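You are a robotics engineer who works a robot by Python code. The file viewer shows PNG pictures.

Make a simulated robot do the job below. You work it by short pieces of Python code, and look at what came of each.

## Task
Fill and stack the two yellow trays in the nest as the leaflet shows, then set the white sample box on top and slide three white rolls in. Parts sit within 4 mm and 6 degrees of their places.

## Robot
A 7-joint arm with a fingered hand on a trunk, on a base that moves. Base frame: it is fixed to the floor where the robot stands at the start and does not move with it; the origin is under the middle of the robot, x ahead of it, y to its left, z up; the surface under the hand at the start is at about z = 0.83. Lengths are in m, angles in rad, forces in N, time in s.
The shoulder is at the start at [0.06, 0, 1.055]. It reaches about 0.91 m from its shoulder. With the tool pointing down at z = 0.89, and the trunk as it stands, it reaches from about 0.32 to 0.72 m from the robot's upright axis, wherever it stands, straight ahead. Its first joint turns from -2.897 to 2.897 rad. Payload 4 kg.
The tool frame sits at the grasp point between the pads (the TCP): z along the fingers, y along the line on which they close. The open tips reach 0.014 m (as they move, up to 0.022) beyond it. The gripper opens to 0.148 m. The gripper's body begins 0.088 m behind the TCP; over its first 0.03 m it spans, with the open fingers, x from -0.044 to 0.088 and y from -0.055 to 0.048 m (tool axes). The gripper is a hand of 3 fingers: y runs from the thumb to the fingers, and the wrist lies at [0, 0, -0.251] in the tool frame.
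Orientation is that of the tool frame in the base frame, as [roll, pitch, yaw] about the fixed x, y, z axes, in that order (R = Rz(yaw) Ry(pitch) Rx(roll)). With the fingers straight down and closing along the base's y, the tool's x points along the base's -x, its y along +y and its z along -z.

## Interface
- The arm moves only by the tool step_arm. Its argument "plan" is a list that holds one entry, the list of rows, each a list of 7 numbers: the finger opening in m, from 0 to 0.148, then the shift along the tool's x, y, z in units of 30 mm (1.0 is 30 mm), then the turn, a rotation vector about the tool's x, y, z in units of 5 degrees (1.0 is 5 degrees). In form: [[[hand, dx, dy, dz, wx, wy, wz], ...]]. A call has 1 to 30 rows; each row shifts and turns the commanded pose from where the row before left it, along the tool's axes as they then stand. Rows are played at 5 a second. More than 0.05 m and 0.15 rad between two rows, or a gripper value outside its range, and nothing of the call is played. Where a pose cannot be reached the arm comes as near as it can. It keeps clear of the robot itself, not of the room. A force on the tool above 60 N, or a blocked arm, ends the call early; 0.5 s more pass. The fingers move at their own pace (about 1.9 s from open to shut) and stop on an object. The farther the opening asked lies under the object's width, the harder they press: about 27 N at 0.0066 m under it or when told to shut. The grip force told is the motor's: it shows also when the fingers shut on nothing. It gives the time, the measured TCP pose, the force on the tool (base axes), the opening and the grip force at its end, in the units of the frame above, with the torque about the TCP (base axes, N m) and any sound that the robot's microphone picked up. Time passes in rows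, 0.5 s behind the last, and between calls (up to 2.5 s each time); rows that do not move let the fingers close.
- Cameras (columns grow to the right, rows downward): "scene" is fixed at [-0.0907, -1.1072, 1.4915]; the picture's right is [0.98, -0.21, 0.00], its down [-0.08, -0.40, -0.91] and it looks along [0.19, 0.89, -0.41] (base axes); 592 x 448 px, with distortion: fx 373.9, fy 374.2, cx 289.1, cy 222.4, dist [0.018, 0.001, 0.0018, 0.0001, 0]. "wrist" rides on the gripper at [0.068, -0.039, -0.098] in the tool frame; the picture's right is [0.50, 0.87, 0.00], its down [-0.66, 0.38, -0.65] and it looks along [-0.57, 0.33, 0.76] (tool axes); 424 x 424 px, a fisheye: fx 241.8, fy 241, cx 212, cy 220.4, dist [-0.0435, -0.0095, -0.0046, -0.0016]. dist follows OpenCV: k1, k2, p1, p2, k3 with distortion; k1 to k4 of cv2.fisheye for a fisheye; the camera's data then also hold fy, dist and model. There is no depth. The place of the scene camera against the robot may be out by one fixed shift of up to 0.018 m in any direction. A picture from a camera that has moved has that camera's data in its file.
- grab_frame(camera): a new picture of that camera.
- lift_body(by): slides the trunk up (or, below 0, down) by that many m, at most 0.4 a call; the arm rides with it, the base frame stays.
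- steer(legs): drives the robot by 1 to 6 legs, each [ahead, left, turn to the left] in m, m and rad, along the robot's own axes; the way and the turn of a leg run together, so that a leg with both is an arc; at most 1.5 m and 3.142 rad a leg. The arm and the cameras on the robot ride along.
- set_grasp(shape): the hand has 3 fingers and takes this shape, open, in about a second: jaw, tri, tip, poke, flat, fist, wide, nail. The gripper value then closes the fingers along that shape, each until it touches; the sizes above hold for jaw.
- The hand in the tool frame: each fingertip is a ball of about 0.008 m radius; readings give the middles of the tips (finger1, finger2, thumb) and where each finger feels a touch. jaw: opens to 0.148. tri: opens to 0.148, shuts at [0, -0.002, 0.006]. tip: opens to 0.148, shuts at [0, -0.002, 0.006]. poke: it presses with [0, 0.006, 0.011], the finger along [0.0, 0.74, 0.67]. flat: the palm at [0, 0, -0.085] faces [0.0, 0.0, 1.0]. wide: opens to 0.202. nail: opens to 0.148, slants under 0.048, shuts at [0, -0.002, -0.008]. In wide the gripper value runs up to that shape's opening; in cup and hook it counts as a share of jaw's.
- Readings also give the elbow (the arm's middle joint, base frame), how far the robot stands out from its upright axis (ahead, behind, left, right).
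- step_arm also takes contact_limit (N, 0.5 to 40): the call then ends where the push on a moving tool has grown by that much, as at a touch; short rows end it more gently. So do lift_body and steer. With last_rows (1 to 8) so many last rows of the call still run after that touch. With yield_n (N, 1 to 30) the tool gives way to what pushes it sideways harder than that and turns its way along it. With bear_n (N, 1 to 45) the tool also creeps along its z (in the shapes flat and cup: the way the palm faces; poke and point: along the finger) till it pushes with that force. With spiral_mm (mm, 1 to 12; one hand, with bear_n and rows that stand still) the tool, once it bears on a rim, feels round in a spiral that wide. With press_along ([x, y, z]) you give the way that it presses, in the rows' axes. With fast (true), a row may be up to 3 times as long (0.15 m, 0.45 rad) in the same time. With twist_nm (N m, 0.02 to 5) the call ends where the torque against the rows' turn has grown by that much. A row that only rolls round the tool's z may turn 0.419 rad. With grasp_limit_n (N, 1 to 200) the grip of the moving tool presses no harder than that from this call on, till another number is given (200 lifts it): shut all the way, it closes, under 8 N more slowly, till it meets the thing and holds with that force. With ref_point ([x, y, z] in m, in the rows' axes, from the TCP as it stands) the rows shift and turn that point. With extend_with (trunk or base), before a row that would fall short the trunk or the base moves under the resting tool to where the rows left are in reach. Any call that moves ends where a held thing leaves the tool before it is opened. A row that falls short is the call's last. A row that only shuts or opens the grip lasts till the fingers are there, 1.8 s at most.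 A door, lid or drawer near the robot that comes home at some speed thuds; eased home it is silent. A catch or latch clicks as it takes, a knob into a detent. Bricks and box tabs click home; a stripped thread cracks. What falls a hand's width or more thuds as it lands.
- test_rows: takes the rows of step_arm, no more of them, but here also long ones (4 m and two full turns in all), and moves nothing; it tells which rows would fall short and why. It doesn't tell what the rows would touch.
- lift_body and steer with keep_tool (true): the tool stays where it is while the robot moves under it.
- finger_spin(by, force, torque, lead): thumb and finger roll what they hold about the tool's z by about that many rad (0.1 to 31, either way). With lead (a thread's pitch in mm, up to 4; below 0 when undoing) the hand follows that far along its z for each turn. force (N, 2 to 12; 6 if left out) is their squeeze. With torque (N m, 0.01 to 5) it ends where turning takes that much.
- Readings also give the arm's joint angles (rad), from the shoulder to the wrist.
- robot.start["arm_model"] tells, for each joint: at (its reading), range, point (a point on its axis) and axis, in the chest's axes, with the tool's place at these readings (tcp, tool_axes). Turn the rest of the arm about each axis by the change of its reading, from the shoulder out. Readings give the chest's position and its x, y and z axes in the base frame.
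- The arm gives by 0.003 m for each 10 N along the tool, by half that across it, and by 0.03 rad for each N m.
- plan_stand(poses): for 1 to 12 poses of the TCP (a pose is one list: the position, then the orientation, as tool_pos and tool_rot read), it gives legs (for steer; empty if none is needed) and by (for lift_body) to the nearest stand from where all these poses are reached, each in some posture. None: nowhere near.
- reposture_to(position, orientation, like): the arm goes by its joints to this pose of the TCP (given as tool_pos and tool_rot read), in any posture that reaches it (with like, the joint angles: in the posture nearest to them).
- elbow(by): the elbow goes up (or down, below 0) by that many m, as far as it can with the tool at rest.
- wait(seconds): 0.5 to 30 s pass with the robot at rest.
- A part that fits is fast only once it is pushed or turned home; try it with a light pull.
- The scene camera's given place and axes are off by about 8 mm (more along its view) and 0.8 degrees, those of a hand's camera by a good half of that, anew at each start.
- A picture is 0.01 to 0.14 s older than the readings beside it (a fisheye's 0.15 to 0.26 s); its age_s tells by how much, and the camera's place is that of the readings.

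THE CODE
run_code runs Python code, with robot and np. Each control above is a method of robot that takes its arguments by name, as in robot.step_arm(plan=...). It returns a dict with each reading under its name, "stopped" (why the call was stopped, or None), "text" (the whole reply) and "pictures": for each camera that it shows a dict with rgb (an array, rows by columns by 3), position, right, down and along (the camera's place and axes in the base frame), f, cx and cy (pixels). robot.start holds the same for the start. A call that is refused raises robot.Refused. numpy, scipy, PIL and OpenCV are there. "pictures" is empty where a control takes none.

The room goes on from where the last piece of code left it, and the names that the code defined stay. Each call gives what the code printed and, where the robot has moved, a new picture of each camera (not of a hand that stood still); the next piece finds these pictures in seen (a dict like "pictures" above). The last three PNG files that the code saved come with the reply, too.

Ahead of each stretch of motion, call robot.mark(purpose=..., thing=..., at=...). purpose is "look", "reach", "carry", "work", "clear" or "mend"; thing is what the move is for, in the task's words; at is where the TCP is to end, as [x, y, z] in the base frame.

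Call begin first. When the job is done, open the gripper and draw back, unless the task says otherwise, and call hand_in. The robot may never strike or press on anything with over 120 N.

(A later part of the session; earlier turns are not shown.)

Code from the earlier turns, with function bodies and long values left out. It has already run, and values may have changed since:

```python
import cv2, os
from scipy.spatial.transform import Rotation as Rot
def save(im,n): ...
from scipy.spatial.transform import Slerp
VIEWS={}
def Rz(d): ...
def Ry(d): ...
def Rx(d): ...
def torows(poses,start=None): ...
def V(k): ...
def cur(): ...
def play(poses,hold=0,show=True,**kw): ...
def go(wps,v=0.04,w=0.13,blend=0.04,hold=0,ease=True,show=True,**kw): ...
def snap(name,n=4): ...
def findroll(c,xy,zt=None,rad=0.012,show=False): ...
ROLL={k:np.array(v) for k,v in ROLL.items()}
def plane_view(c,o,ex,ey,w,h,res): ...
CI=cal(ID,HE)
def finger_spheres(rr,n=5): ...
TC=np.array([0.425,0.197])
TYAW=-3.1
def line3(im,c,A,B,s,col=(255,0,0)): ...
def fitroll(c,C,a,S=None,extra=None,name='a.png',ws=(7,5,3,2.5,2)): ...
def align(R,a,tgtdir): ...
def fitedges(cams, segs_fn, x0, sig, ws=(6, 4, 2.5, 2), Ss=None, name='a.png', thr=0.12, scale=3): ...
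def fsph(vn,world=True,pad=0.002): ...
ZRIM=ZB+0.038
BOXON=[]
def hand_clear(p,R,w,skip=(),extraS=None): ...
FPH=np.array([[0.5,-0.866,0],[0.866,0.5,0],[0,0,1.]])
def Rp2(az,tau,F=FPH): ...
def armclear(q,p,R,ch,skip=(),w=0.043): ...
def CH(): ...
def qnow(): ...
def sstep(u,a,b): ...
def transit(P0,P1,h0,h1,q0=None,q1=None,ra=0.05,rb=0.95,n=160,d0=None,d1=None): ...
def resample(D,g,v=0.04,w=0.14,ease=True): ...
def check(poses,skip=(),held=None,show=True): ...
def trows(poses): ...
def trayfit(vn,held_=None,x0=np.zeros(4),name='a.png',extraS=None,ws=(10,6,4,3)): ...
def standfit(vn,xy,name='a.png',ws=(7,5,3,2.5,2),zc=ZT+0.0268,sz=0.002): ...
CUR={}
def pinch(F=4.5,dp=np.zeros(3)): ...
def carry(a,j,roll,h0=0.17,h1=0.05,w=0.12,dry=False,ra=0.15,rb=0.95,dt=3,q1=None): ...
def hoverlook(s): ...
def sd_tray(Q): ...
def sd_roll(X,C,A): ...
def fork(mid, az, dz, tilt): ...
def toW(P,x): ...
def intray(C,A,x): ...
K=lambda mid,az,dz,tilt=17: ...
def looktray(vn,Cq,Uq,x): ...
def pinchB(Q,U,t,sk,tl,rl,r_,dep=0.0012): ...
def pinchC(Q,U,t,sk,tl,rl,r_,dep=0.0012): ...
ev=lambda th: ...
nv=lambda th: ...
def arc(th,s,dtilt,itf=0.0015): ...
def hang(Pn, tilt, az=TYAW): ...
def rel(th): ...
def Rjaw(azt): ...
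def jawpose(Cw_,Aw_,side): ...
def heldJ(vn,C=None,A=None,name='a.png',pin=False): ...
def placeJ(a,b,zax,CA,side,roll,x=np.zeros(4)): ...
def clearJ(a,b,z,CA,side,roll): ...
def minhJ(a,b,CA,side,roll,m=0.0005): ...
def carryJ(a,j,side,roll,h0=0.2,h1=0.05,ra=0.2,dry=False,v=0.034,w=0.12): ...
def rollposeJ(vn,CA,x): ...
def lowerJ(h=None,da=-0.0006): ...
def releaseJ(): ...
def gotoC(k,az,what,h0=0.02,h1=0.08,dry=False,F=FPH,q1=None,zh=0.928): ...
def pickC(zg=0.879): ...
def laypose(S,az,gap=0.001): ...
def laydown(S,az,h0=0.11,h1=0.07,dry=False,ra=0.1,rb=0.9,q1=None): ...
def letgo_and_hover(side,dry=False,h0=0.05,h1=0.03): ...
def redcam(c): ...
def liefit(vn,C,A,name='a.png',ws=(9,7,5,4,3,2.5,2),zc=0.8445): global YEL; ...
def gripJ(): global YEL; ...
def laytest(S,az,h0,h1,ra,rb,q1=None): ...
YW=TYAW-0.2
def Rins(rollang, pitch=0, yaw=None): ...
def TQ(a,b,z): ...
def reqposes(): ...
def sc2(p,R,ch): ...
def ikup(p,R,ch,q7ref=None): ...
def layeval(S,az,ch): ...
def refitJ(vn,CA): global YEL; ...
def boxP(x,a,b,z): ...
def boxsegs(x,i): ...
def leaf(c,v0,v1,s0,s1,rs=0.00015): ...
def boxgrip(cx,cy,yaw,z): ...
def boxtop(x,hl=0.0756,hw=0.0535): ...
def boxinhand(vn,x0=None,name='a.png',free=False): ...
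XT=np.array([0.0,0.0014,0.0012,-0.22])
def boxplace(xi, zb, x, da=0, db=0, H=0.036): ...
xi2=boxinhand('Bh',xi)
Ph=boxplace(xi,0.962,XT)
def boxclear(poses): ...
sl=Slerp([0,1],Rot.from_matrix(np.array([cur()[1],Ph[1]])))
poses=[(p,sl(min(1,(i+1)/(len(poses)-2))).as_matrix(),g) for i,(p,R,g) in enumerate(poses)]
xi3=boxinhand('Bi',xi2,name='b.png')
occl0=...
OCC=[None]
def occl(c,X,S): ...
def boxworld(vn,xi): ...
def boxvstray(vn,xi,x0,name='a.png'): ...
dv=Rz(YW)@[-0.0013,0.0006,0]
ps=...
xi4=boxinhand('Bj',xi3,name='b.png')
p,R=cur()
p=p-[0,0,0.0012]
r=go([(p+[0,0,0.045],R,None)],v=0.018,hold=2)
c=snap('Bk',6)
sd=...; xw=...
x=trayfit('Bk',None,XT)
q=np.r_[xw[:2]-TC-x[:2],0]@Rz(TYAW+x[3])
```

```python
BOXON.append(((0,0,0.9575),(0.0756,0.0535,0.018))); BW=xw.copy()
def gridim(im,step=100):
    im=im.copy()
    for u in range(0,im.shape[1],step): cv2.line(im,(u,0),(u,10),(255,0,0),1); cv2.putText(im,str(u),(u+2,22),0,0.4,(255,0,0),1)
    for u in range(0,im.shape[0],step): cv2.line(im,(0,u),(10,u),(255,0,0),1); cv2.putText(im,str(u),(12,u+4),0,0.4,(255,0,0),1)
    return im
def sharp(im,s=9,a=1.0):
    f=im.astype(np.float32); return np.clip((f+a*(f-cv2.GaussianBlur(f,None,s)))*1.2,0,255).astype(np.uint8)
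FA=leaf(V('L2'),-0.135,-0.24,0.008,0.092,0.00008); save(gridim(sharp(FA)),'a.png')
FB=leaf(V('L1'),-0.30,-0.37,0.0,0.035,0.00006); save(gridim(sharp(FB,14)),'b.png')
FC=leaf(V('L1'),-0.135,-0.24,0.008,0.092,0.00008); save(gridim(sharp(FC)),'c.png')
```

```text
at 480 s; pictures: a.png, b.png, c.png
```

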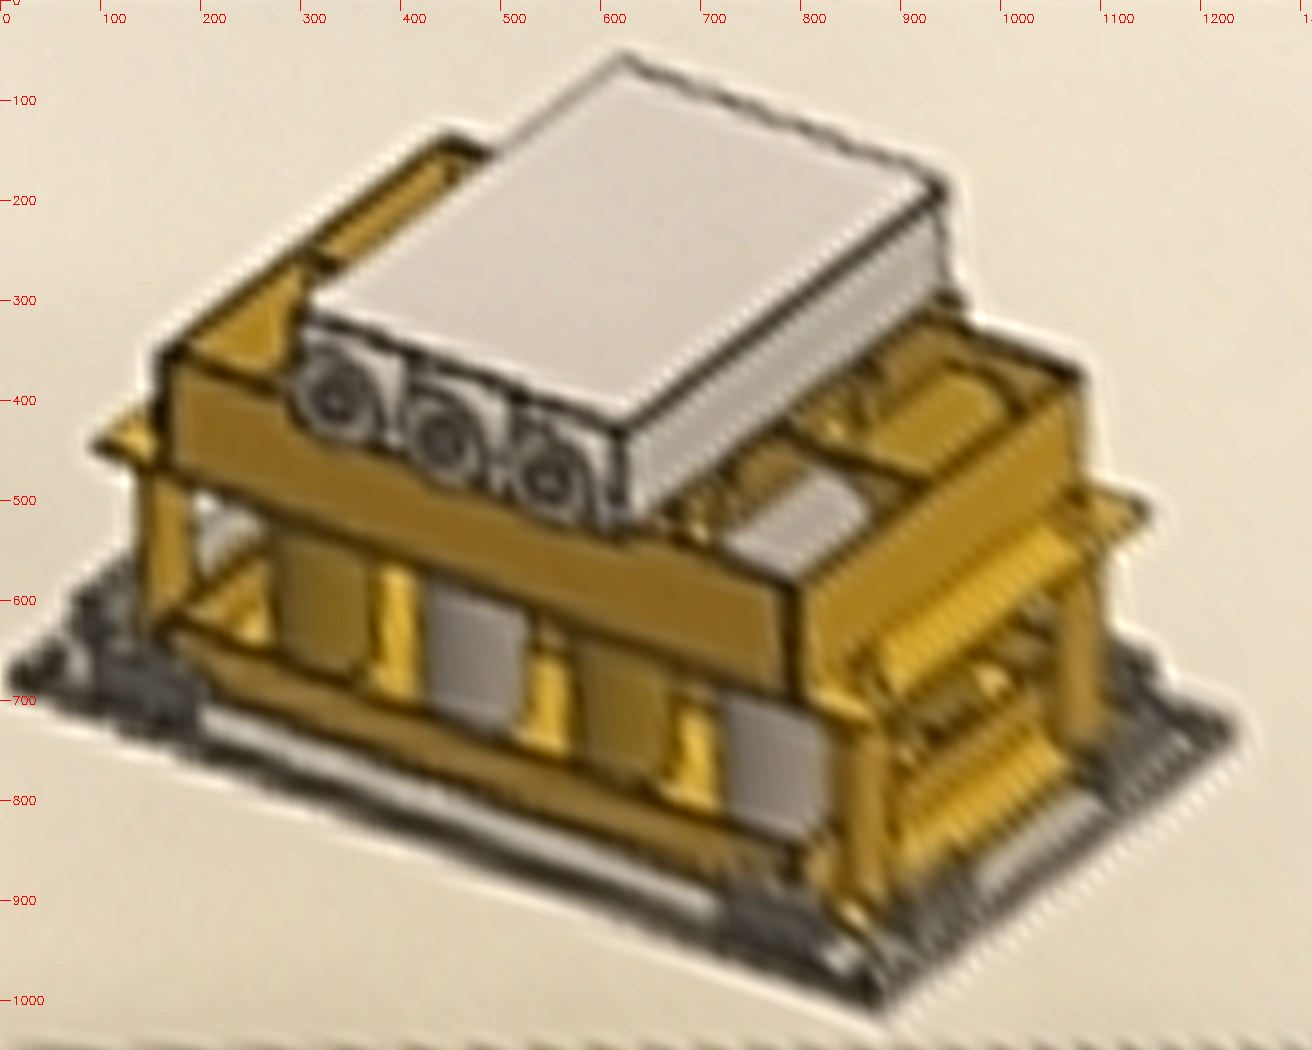

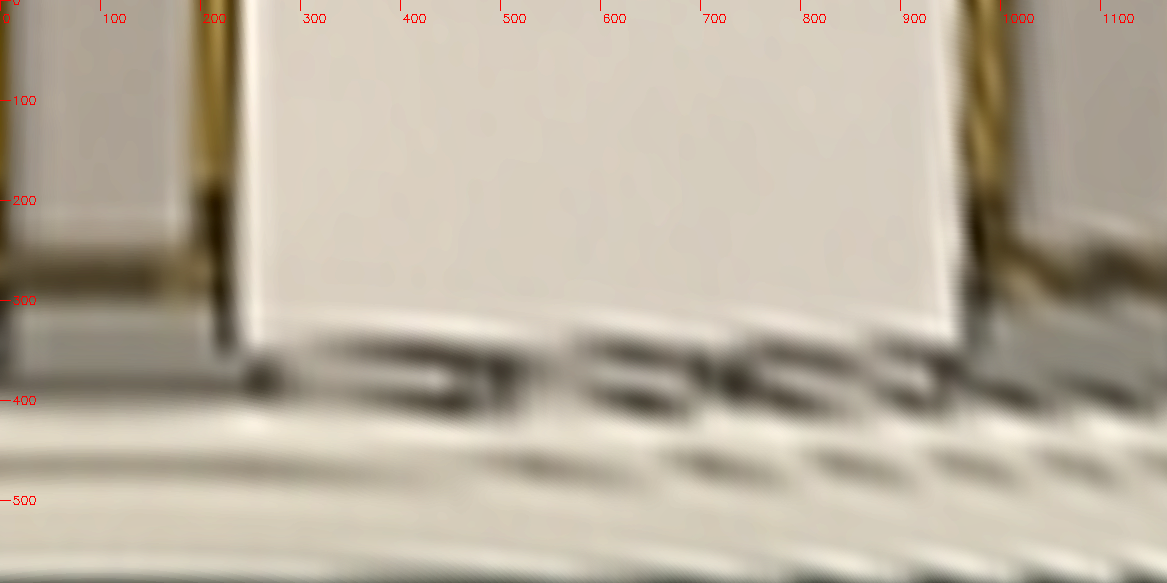

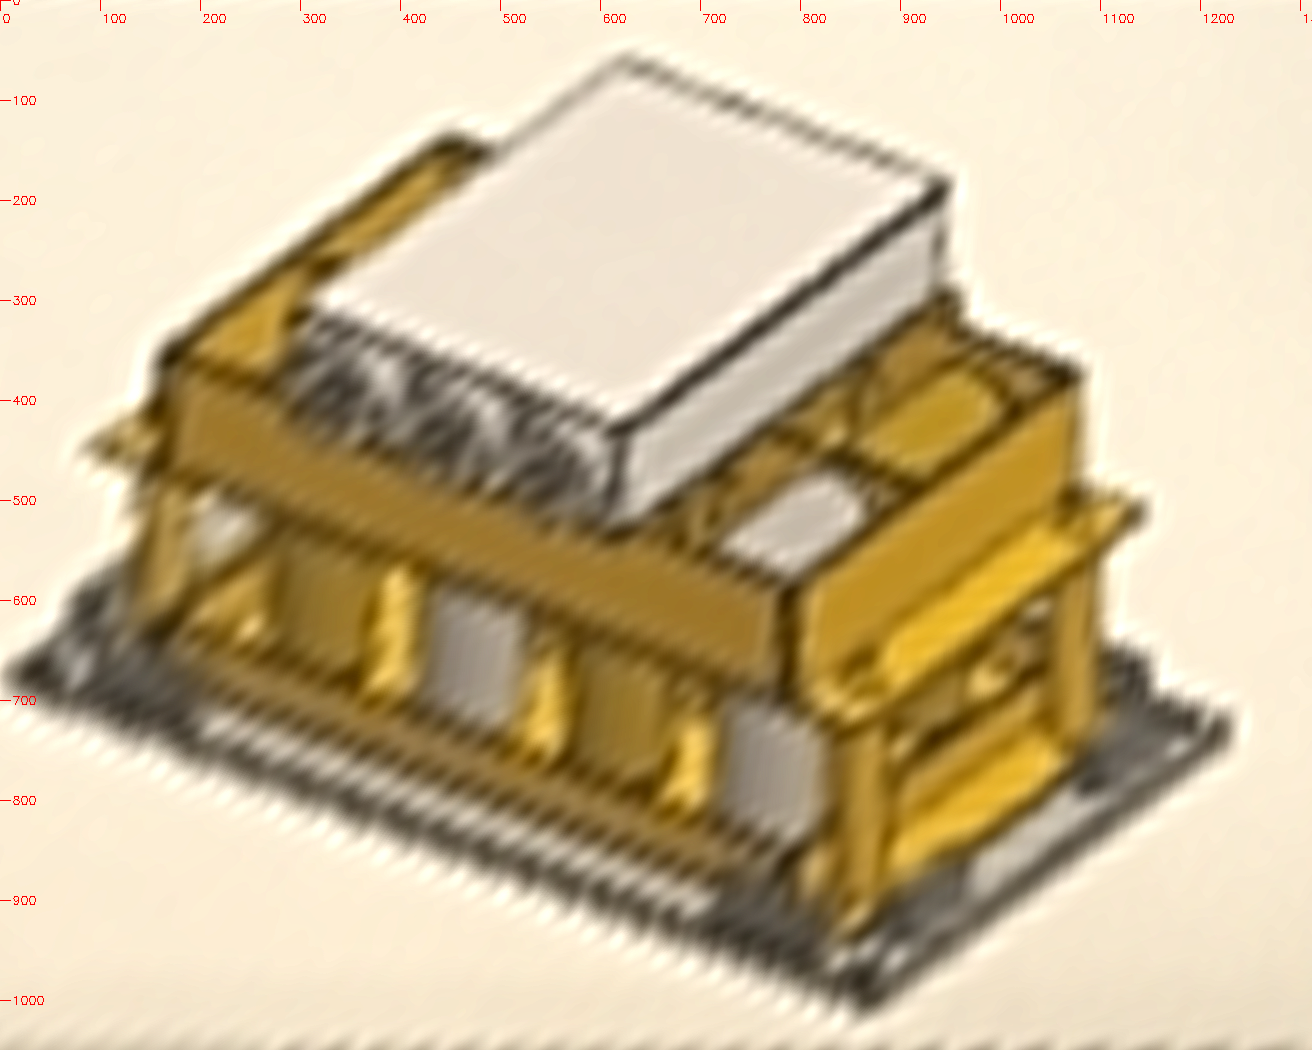

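```python
YEL=False; YW=float(BW[3]); ZCH=0.9575
f=findroll(V('Bj'),ROLL['Wa']); print('Wa',f,ROLL)
for F,nm in((FPH,'f1'),):
  for az in range(-30,131,10):
    R=Rp2(az,0,F); D=[hand_clear(np.r_[ROLL['Wa'],z],R,0.042,skip=('Wa',)) for z in(0.881,0.9,0.928,0.96)]; q=ikup(np.r_[ROLL['Wa'],0.881],R,CH())
    print(nm,az,[round(d['stack']*1000) for d in D],round(D[0]['leaf']*1000),np.round(q,2))
def BQ(a,b,z): return np.r_[BW[:2],0]+Rz(BW[3])@[a,b,z]
for b in(0.035,0,-0.035):
    for a in(-0.15,-0.09):
        p,R=BQ(a,b,ZCH),Rins(30); q=ikup(p,R,CH()); print(b,a,np.round(q,2),np.round(armclear(q,p,R,CH()),3))
```

```text
Wa (array([0.5604, 0.2811]), 135.5, 12.7, 48) {'W9': array([0.5649, 0.5441]), 'Wa': array([0.562, 0.285]), 'Wb': array([0.6299, 0.4291])}
f1 -30 [9, 4, 4, 16] 185 [ 0.52  0.71  0.    1.53 -0.    0.9   1.05]
f1 -20 [10, 5, 5, 16] 184 [ 0.52  0.71  0.    1.53 -0.    0.9   0.87]
f1 -10 [16, 12, 12, 20] 178 [ 0.52  0.71  0.    1.53 -0.    0.9   0.7 ]
f1 0 [23, 20, 20, 27] 171 [ 0.52  0.71  0.    1.53 -0.    0.9   0.53]
f1 10 [23, 30, 30, 34] 166 [ 0.52  0.71  0.    1.53 -0.    0.9   0.35]
f1 20 [18, 25, 29, 37] 162 [ 0.52  0.71  0.    1.53 -0.    0.9   0.18]
f1 30 [13, 15, 23, 33] 161 [ 0.52  0.71  0.    1.53 -0.    0.9   0.  ]
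f1 40 [6, 6, 18, 30] 161 [ 0.52  0.71  0.    1.53 -0.    0.9  -0.17]
f1 50 [0, 1, 16, 29] 164 [ 0.52  0.71  0.    1.53 -0.    0.9  -0.35]
f1 60 [0, 1, 16, 29] 169 [ 0.52  0.71  0.    1.53 -0.    0.9  -0.52]
f1 70 [1, 2, 17, 25] 175 [ 0.52  0.71  0.    1.53 -0.    0.9  -0.7 ]
f1 80 [4, 5, 10, 19] 183 [ 0.52  0.71  0.    1.53 -0.    0.9  -0.87]
f1 90 [9, 4, 4, 16] 184 [ 0.52  0.71  0.    1.53  0.    0.9  -1.05]
f1 100 [10, 5, 5, 16] 185 [ 0.52  0.71  0.    1.53  0.    0.9  -1.22]
f1 110 [16, 12, 12, 20] 178 [ 0.52  0.71  0.    1.53  0.    0.9  -1.39]
f1 120 [19, 20, 20, 27] 171 [ 0.52  0.71  0.    1.53  0.    0.9  -1.57]
f1 130 [5, 16, 30, 34] 166 [ 0.52  0.71  0.    1.53  0.    0.9  -1.74]
0.035 -0.15 [ 1.85  0.8   0.    2.35  1.35  1.57 -0.53] [0.066 0.289]
0.035 -0.09 [ 1.65  0.8   0.    2.37  1.56  1.57 -0.55] [0.069 0.229]
0 -0.15 [ 1.82  0.82  0.    2.24  1.38  1.59 -0.44] [0.096 0.289]
0 -0.09 [ 1.64  0.82  0.    2.26  1.56  1.57 -0.46] [0.099 0.229]
-0.035 -0.15 [ 1.81  0.85  0.    2.12  1.4   1.6  -0.35] [0.128 0.288]
-0.035 -0.09 [ 1.64  0.84  0.    2.14  1.56  1.57 -0.36] [0.131 0.229]
at 480 s; pictures: none, as the robot has not moved
```

```python
ROLL['Wa']=np.array([0.5618,0.2822]); R=Rp2(10,0,FPH); Ph=(np.r_[ROLL['Wa'],0.932],R)
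poses=resample(transit(cur(),Ph,0.015,0.12,q0=qnow(),ra=0.0,rb=0.75),0.042,v=0.024,w=0.12)
lag=[(p,R_,max(0.042,0.142-0.0155*max(0,i-1))) for i,(p,R_,g) in enumerate(poses)]
rows=check(lag); trows(poses); print(np.round([p for p,_,_ in poses],3))
```

```text
rows 12
 hand sta:31 sta:32 sta:33 sta:34 sta:33 sta:28 sta:20 sta:19 sta:27 sta:30 sta:29 sta:29
 arm 0.209 0.181 qmin [ 0.53  0.37  0.    1.45 -0.    1.02 -0.72] qmax [0.85 0.64 0.   1.65 0.02 1.19 0.35] none 0
test: every row is in reach
fingertips at the last pose, as now bent (base frame): [[0.639, 0.298, 0.925], [0.535, 0.21, 0.925], [0.51, 0.344, 0.925]]
[[0.414 0.201 1.018]
 [0.427 0.208 1.023]
 [0.443 0.217 1.026]
 [0.461 0.227 1.026]
 [0.481 0.238 1.025]
 [0.501 0.249 1.02 ]
 [0.521 0.26  1.011]
 [0.538 0.269 0.998]
 [0.552 0.277 0.979]
 [0.559 0.281 0.957]
 [0.562 0.282 0.939]
 [0.562 0.282 0.932]]
at 480 s; pictures: scene, wrist
```

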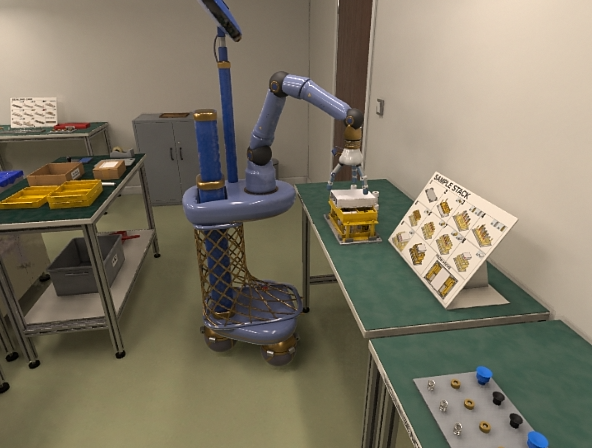

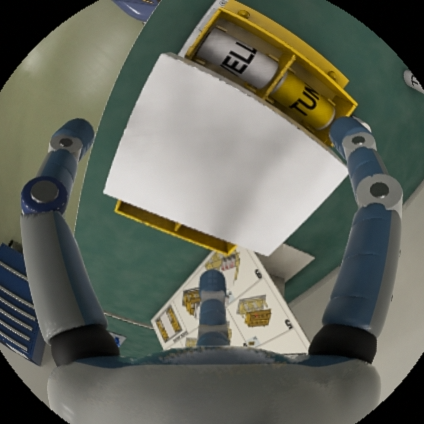

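```python
poses=resample(transit(cur(),Ph,0.015,0.135,q0=qnow(),ra=0.0,rb=0.75),0.042,v=0.022,w=0.12)
k='Wa'; robot.mark(purpose='reach',thing='white roll',at=[float(ROLL[k][0]),float(ROLL[k][1]),0.881])
r=play(poses,hold=2,grasp_limit_n=10); c=snap(k+'a'); f=findroll(c,ROLL[k]); print('hole',np.round(f[0],4),np.round((f[0]-ROLL[k])*1000,1),f[1:],qnow())
CUR.clear(); CUR.update(k=k,az=10,what='white roll',R=R,xy=f[0],F=FPH); CUR['C']=standfit(k+'a',f[0],ws=(4,3,2))
```

```text
t 482.6 pos [0.5616, 0.2854, 0.9312] rot [-3.138, -0.003, 0.703] F [0.5, -0.7, 0.5] w 0.0413 gf 0.1 stop None
   | mean force: [0.1, -0.39, 0.06]
   | joints allow a turn about the tool's z of: [3.316, -4.014]
   err mm [-0.2  3.2 -0.8] deg [0.27 0.   0.28]
hole [0.563  0.2834] [1.2 1.2] (93.5, 12.9, 48) [ 0.67   0.651  0.215  1.484 -0.15   1.025  0.447]
fit n 119 inl 117 med 0.25
Waa roll at [0.5631 0.2835 0.8584] shift [0.1 0.1]
at 483 s; pictures: scene, wrist, a.png
```

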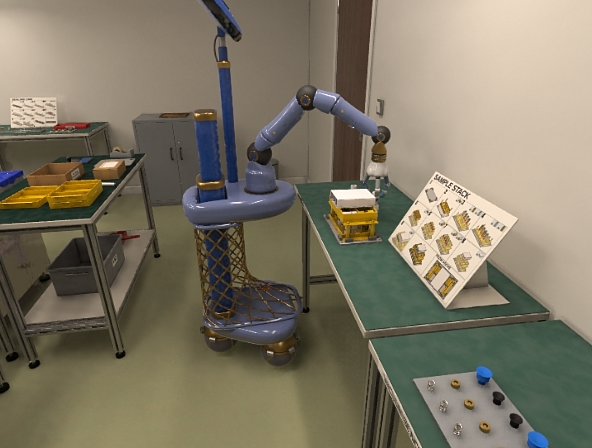

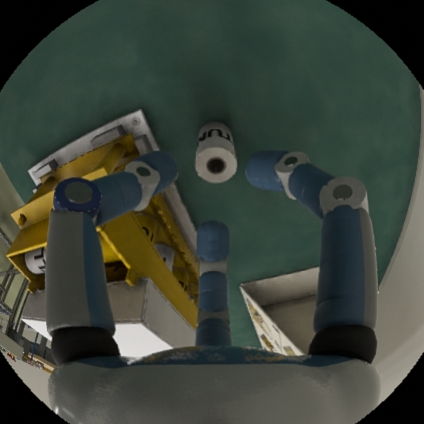

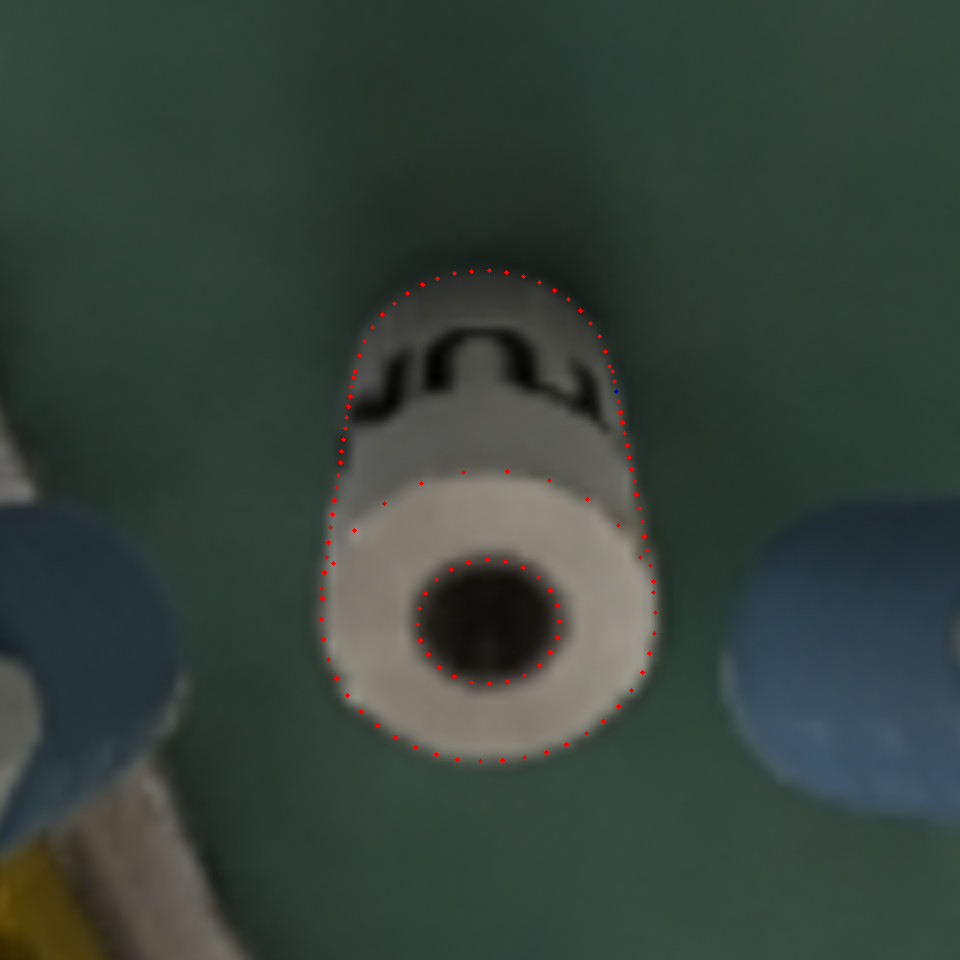

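```python
ok=pickC(zg=0.881); snap('Wag',6)
def heldC(vn,CA,name='a.png',sz=0.0008,sa=0.02):
    v=VIEWS[vn]; c=dict(CI,rgb=v['rgb']); S=finger_spheres(np.hypot(*v['tips'][:,:2].T),10); C,A=CA
    for ws in((5,4,3,2),(3,2)): C,A=fitroll(c,C,A,S,lambda C,a:np.array([(C[2]-CA[0][2])/sz,(a[0]-CA[1][0])/sa,(a[1]-CA[1][1])/sa]),name=name,ws=ws)
    print(vn,'in hand',np.round(C*1000,1),'axis deg',np.round(np.degrees(-A[:2]),1),'front end',np.round((C-A*0.028)*1000,1)); return C,A
CUR['CA']=heldC('Wag',CUR['CA'],sa=0.01)
def inspose(b,gap,CA,ra=30,z=None,BWx=None):
    # held roll on the channel's axis, its front end 'gap' ahead of the box's face
    W=BW if BWx is None else BWx; C,A=CA; R=Rins(ra,yaw=W[3]); R=align(R,-A,Rz(W[3])[:,0])
    z=W[2]-0.0178 if z is None else z
    return np.r_[W[:2],z]+Rz(W[3])@[-0.0756-gap-0.028,b,0]-R@C,R
def arcpath(P0,P1,B1,B2,ra,rb,n=200):
    sl=Slerp([0,1],Rot.from_matrix(np.array([P0[1],P1[1]]))); B=[P0[0],P0[0]+B1,P1[0]+B2,P1[0]]; out=[]
    for u in np.linspace(0,1,n+1):
        s=0.5*sstep(u,ra,rb)+0.5*np.clip((u-ra)/(rb-ra),0,1)
        out.append(((1-u)**3*B[0]+3*u*(1-u)**2*B[1]+3*u*u*(1-u)*B[2]+u**3*B[3],sl(s).as_matrix()))
    return out
P1=inspose(0.0353,0.016,CUR['CA'])
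for B1,B2,ra,rb in(([0,0.02,0.27],[-0.05,0,0.14],0.2,0.9),([0,0.05,0.25],[-0.06,0.03,0.12],0.2,0.85),([0,0.04,0.3],[-0.07,0.02,0.1],0.2,0.85)):
    poses=resample(arcpath(cur(),P1,np.array(B1),np.array(B2),ra,rb),0.0,v=0.034,w=0.12)
    print(B1,B2,'zmax',round(max(p[2] for p,_,_ in poses),3)); rows=check([(p,R,0.03) for p,R,g in poses],held=CUR['CA'])
```

```text
t 485.4 pos [0.5624, 0.2835, 0.8795] rot [-3.137, -0.001, 0.694] F [1.0, -0.1, 0.2] w 0.0242 gf 9.7 stop None
   | mean force: [-0.15, 0.23, 0.09]
   | touch: [[0.0138, 0.007, 0.0055], [-0.0122, 0.0078, 0.0067], [0.0005, -0.0127, 0.006]]
   | joints allow a turn about the tool's z of: [3.316, -4.014]
   err mm [ 0.3 -1.1 -1.9] deg [ 0.24  0.12 -0.24]
held True [0.0017 0.002  0.    ]
roll centre in hand [ 1.7  2.  22.7]
fit n 103 inl 92 med 0.25
fit n 103 inl 90 med 0.25
Wag in hand [ 0.9  1.2 22.1] axis deg [-0.4  1. ] front end [ 0.7  1.7 50.1]
[0, 0.02, 0.27] [-0.05, 0, 0.14] zmax 1.073
rows 26
 hand sta:29 sta:26 sta:24 sta:22 sta:32 sta:46 sta:55 sta:60 sta:64 sta:66 sta:67 sta:67 sta:66 sta:64 sta:61 sta:58 sta:55 sta:53 sta:52 sta:52 sta:53 sta:53 sta:54 sta:56 sta:54 sta:51
 roll tab:18 sta:48 sta:41 sta:29 sta:30 sta:31 sta:38 sta:44 sta:49 sta:53 sta:56 sta:58 sta:59 sta:60 sta:60 sta:59 sta:57 sta:55 sta:51 sta:47 sta:41 sta:35 sta:28 sta:22 sta:20 sta:17
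 arm 0.063 0.151 qmin [ 0.52  0.19  0.    1.51 -0.    0.94 -0.55] qmax [1.84 0.82 0.   2.39 1.38 1.6  0.35] none 0
[0, 0.05, 0.25] [-0.06, 0.03, 0.12] zmax 1.058
rows 26
 hand sta:29 sta:24 sta:23 sta:27 sta:35 sta:44 sta:50 sta:54 sta:57 sta:58 sta:59 sta:59 sta:58 sta:57 sta:55 sta:53 sta:51 sta:50 sta:50 sta:50 sta:52 sta:53 sta:56 sta:59 sta:55 sta:51
 roll tab:18 sta:47 sta:38 sta:24 sta:28 sta:39 sta:48 sta:53 sta:56 sta:58 sta:60 sta:61 sta:62 sta:62 sta:61 sta:60 sta:58 sta:55 sta:51 sta:46 sta:40 sta:34 sta:29 sta:25 sta:21 sta:17
 arm 0.063 0.152 qmin [ 0.51  0.16  0.    1.52 -0.    0.93 -0.55] qmax [1.85 0.82 0.   2.44 1.38 1.6  0.36] none 0
[0, 0.04, 0.3] [-0.07, 0.02, 0.1] zmax 1.07
rows 26
 hand sta:30 sta:26 sta:26 sta:29 sta:40 sta:53 sta:61 sta:65 sta:68 sta:69 sta:69 sta:68 sta:66 sta:64 sta:60 sta:57 sta:54 sta:52 sta:51 sta:51 sta:52 sta:54 sta:57 sta:61 sta:56 sta:51
 roll tab:18 sta:49 sta:42 sta:31 sta:38 sta:43 sta:49 sta:54 sta:58 sta:61 sta:63 sta:64 sta:65 sta:64 sta:63 sta:61 sta:58 sta:55 sta:51 sta:45 sta:39 sta:33 sta:29 sta:27 sta:22 sta:17
 arm 0.063 0.152 qmin [ 0.52  0.15  0.    1.52 -0.    0.94 -0.55] qmax [1.86 0.82 0.   2.42 1.38 1.6  0.36] none 0
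at 485 s; pictures: scene, wrist, a.png
```

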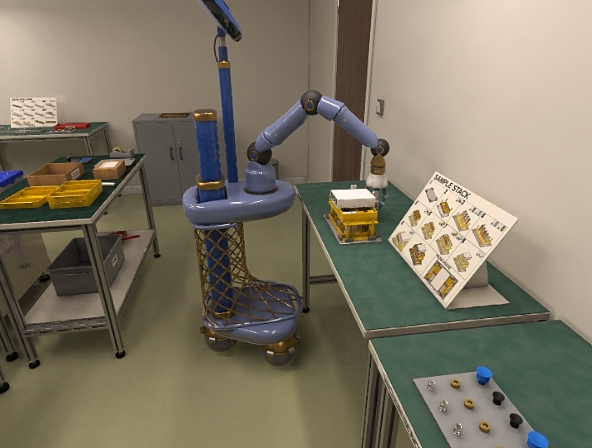

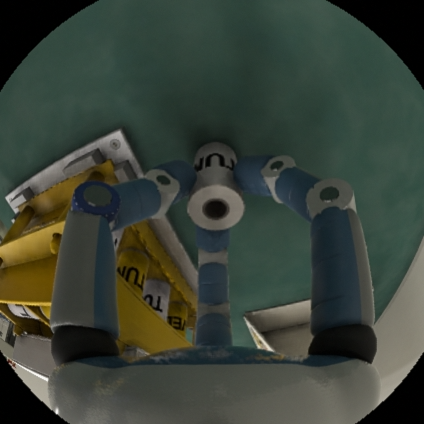

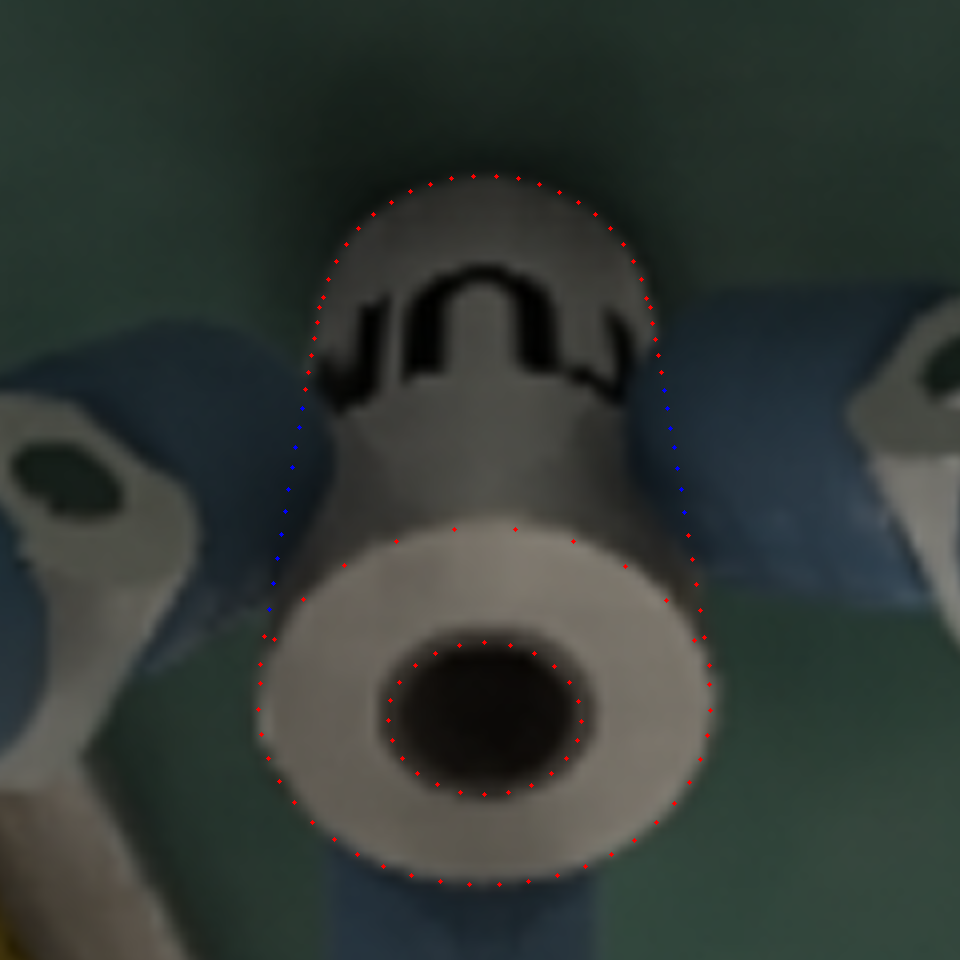

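```python
poses=resample(arcpath(cur(),P1,np.array([0.003,0.045,0.26]),np.array([-0.06,0.005,0.11]),0.2,0.85),0.0,v=0.034,w=0.12)
rows=check([(p,R,0.03) for p,R,g in poses],held=CUR['CA'])
t=robot.test_rows(plan=[torows(poses[:30])]); print(t['text'][:400])
if 'every row is in reach' in t['text'] and min(r_[1] for r_ in rows)>0.015 and min(r_[3] for r_ in rows)>0.012:
    robot.mark(purpose='carry',thing='white roll into the left channel of the sample box',at=[float(v) for v in inspose(0.0353,-0.034,CUR['CA'])[0]])
    r=play(poses,hold=3); print(r['fingertips'],qnow()); c=snap('Wai',8)
    save(cv2.resize(c['rgb'],None,fx=3,fy=3,interpolation=cv2.INTER_CUBIC),'a.png')
```

```text
rows 26
 hand sta:30 sta:25 sta:24 sta:26 sta:33 sta:42 sta:48 sta:52 sta:54 sta:55 sta:55 sta:55 sta:54 sta:52 sta:50 sta:47 sta:44 sta:43 sta:43 sta:44 sta:46 sta:49 sta:52 sta:58 sta:55 sta:51
 roll tab:18 sta:48 sta:40 sta:26 sta:29 sta:40 sta:43 sta:46 sta:49 sta:51 sta:52 sta:53 sta:54 sta:54 sta:53 sta:52 sta:50 sta:47 sta:44 sta:40 sta:35 sta:30 sta:27 sta:24 sta:21 sta:17
 arm 0.063 0.152 qmin [ 0.51  0.18  0.    1.52 -0.    0.94 -0.55] qmax [1.84 0.82 0.   2.41 1.38 1.6  0.36] none 0
every row is in reach
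fingertips at the last pose, as now bent (base frame): [[0.289, 0.221, 0.959], [0.291, 0.252, 0.942], [0.289, 0.251, 0.973]]
t 491.3 pos [0.2838, 0.2414, 0.9579] rot [-1.55, -0.525, -1.635] F [0.8, -0.9, -0.2] w 0.0243 gf 9.9 stop None
   | mean force: [-0.11, 0.28, -0.44]
   | touch: [[0.0126, 0.009, 0.0048], [-0.0119, 0.0083, 0.0061], [0.0003, -0.0122, 0.0046]]
   | joints allow a turn about the tool's z of: [3.491, -2.443]
   err mm [-0.6 -1.6  0.1] deg [-0.08  0.07  0.17]
[[0.018, 0.0101, 0.0047], [-0.0171, 0.0105, 0.0067], [0.0001, -0.0176, 0.0047]] [ 1.777  0.812 -0.042  2.344  1.388  1.618 -0.545]
at 491 s; pictures: scene, wrist, a.png
```

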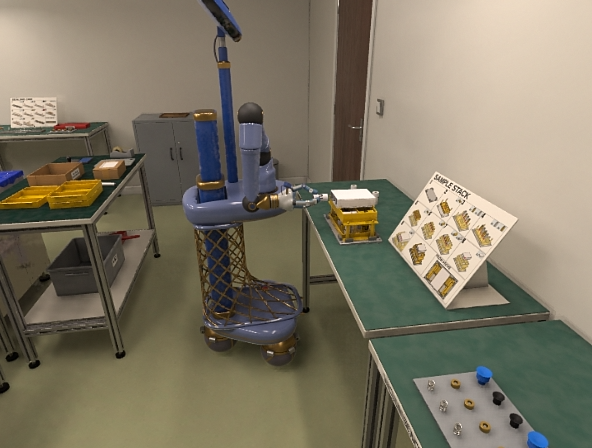

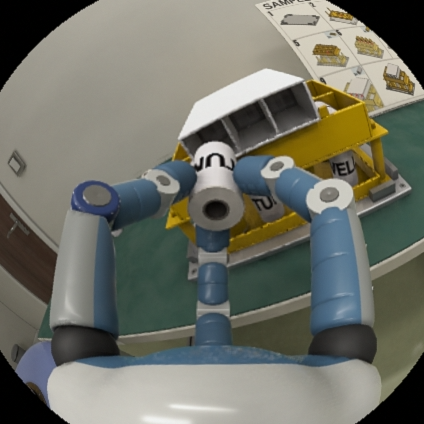

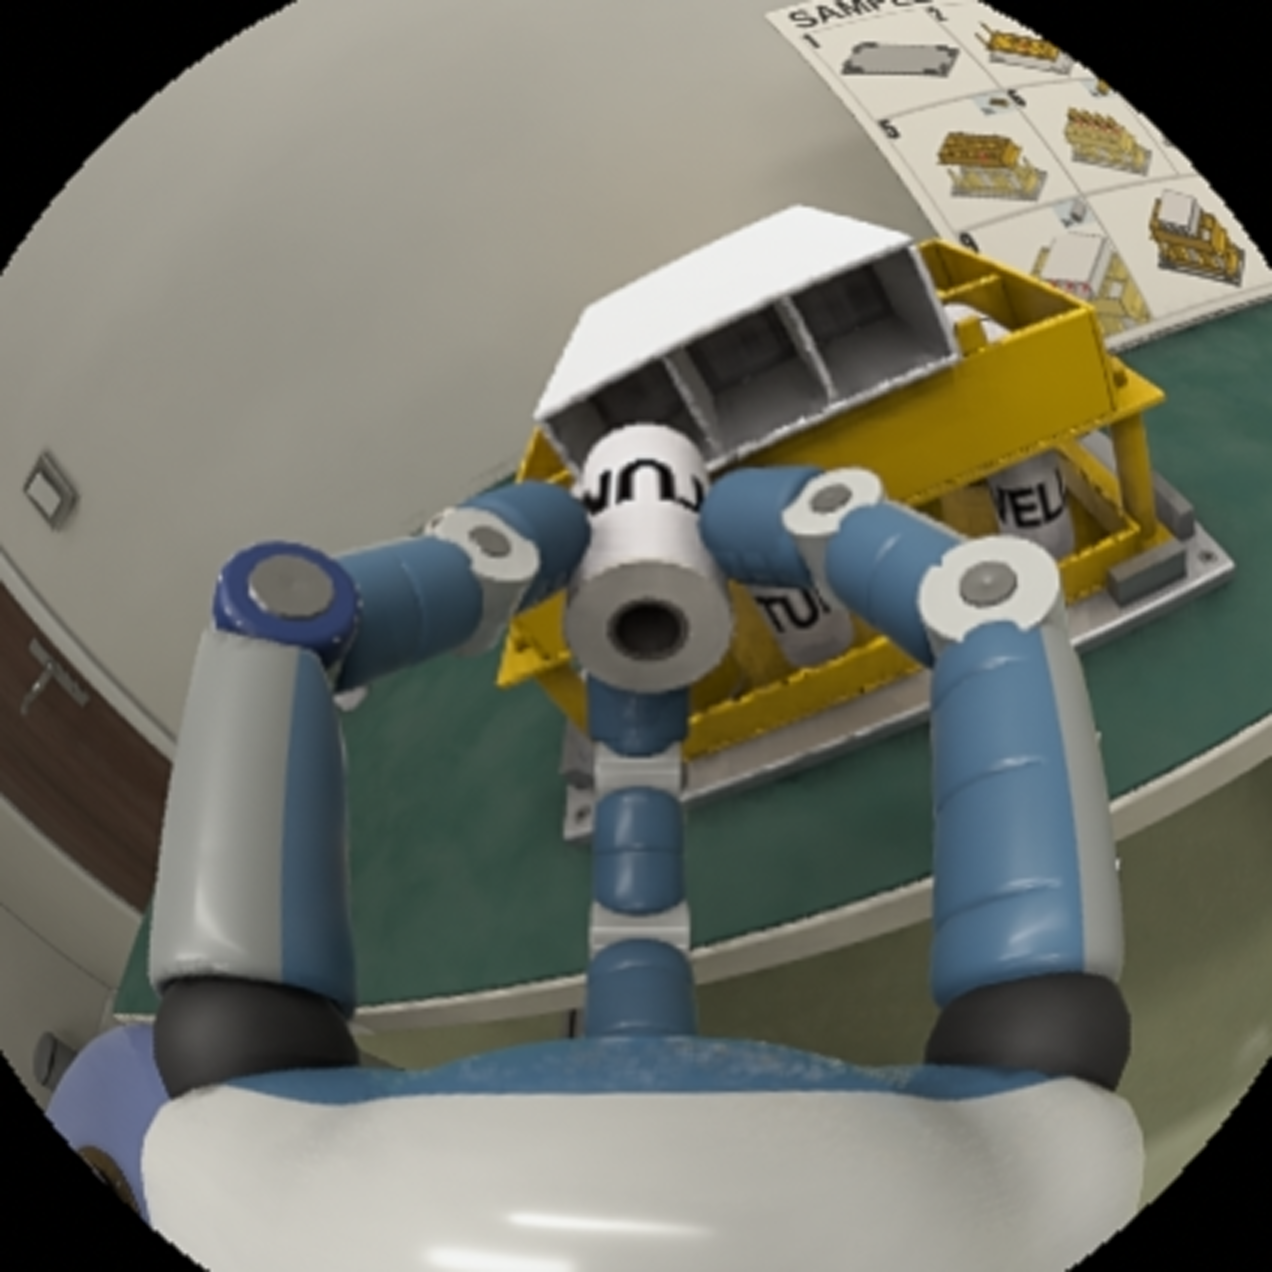

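```python
HB=0.0352
def boxfront(x,hw=0.0535,H=None):
    H=HB if H is None else H
    R=Rz(x[3])@Rx(x[4])@Ry(x[5]); P=lambda a,b,z:np.array(x[:3])+R@[a*0.0756,b*hw,-z*H]
    return [(P(-1,-1,0),P(-1,1,0)),(P(1,-1,0),P(1,1,0)),(P(-1,1,0),P(1,1,0)),(P(-1,-1,0),P(1,-1,0)),
            (P(-1,-1,1),P(-1,1,1)),(P(-1,1,0),P(-1,1,1)),(P(-1,-1,0),P(-1,-1,1))]
def heldS(vn,CA):
    v=VIEWS[vn]; C,A=CA; P=np.array([C+A*s for s in np.linspace(-0.022,0.022,12)])
    return np.vstack([fsph(vn),np.c_[v['tp']+P@v['tR'].T,np.full(12,0.0165)]])
CA=heldC('Wai',CUR['CA'],name='b.png',sz=0.001,sa=0.03)
c=V('Wai')
xf,sd=fitedges([c],lambda x,i:boxfront(x[:6],H=x[6]),np.r_[BW,0,0,HB],[0.003,0.003,0.003,0.7,0.7,0.7,0.001],ws=(5,4,2.5,2),Ss=[heldS('Wai',CA)],name=None)
print(np.round(xf,4),np.round(sd,4),'vs',np.round(BW,4))
Rb=Rz(xf[3])@Rx(xf[4])@Ry(xf[5]); Ob=xf[:3]
def gain(im,g): return np.clip(255*(im/255.)**g,0,255).astype(np.uint8)
fr=plane_view(c,Ob+Rb@[-0.0756,0.065,0.01],-Rb[:,1],-Rb[:,2],0.13,0.056,0.0001)
fl=plane_view(c,Ob+Rb@[-0.0756+0.075,0.065,-xf[6]+0.001],-Rb[:,1],-Rb[:,0],0.13,0.08,0.0001)
save(np.vstack([gridim(gain(fr,0.6)),gridim(gain(fl,0.5))]),'a.png')
im=cv2.resize(c['rgb'],None,fx=7,fy=7,interpolation=cv2.INTER_CUBIC)
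for A_,B_ in boxfront(xf[:6],H=xf[6]): line3(im,c,A_,B_,7)
save(im[60*7:190*7,165*7:335*7],'c.png')
```

```text
fit n 98 inl 87 med 0.26
fit n 97 inl 85 med 0.25
Wai in hand [ 1.4  0.8 21.3] axis deg [ 0.3 -0.2] front end [ 1.6  0.7 49.3]
  cam 0 n 156 inl 147 med 0.22
[ 0.4255  0.1995  0.9774 -3.5084 -0.012   0.7669  0.0338] [0.0005 0.0002 0.0001 0.1537 0.1273 0.0699 0.0002] vs [ 0.4237  0.1979  0.9754 -3.4347]
at 491 s; pictures: b.png, a.png, c.png
```

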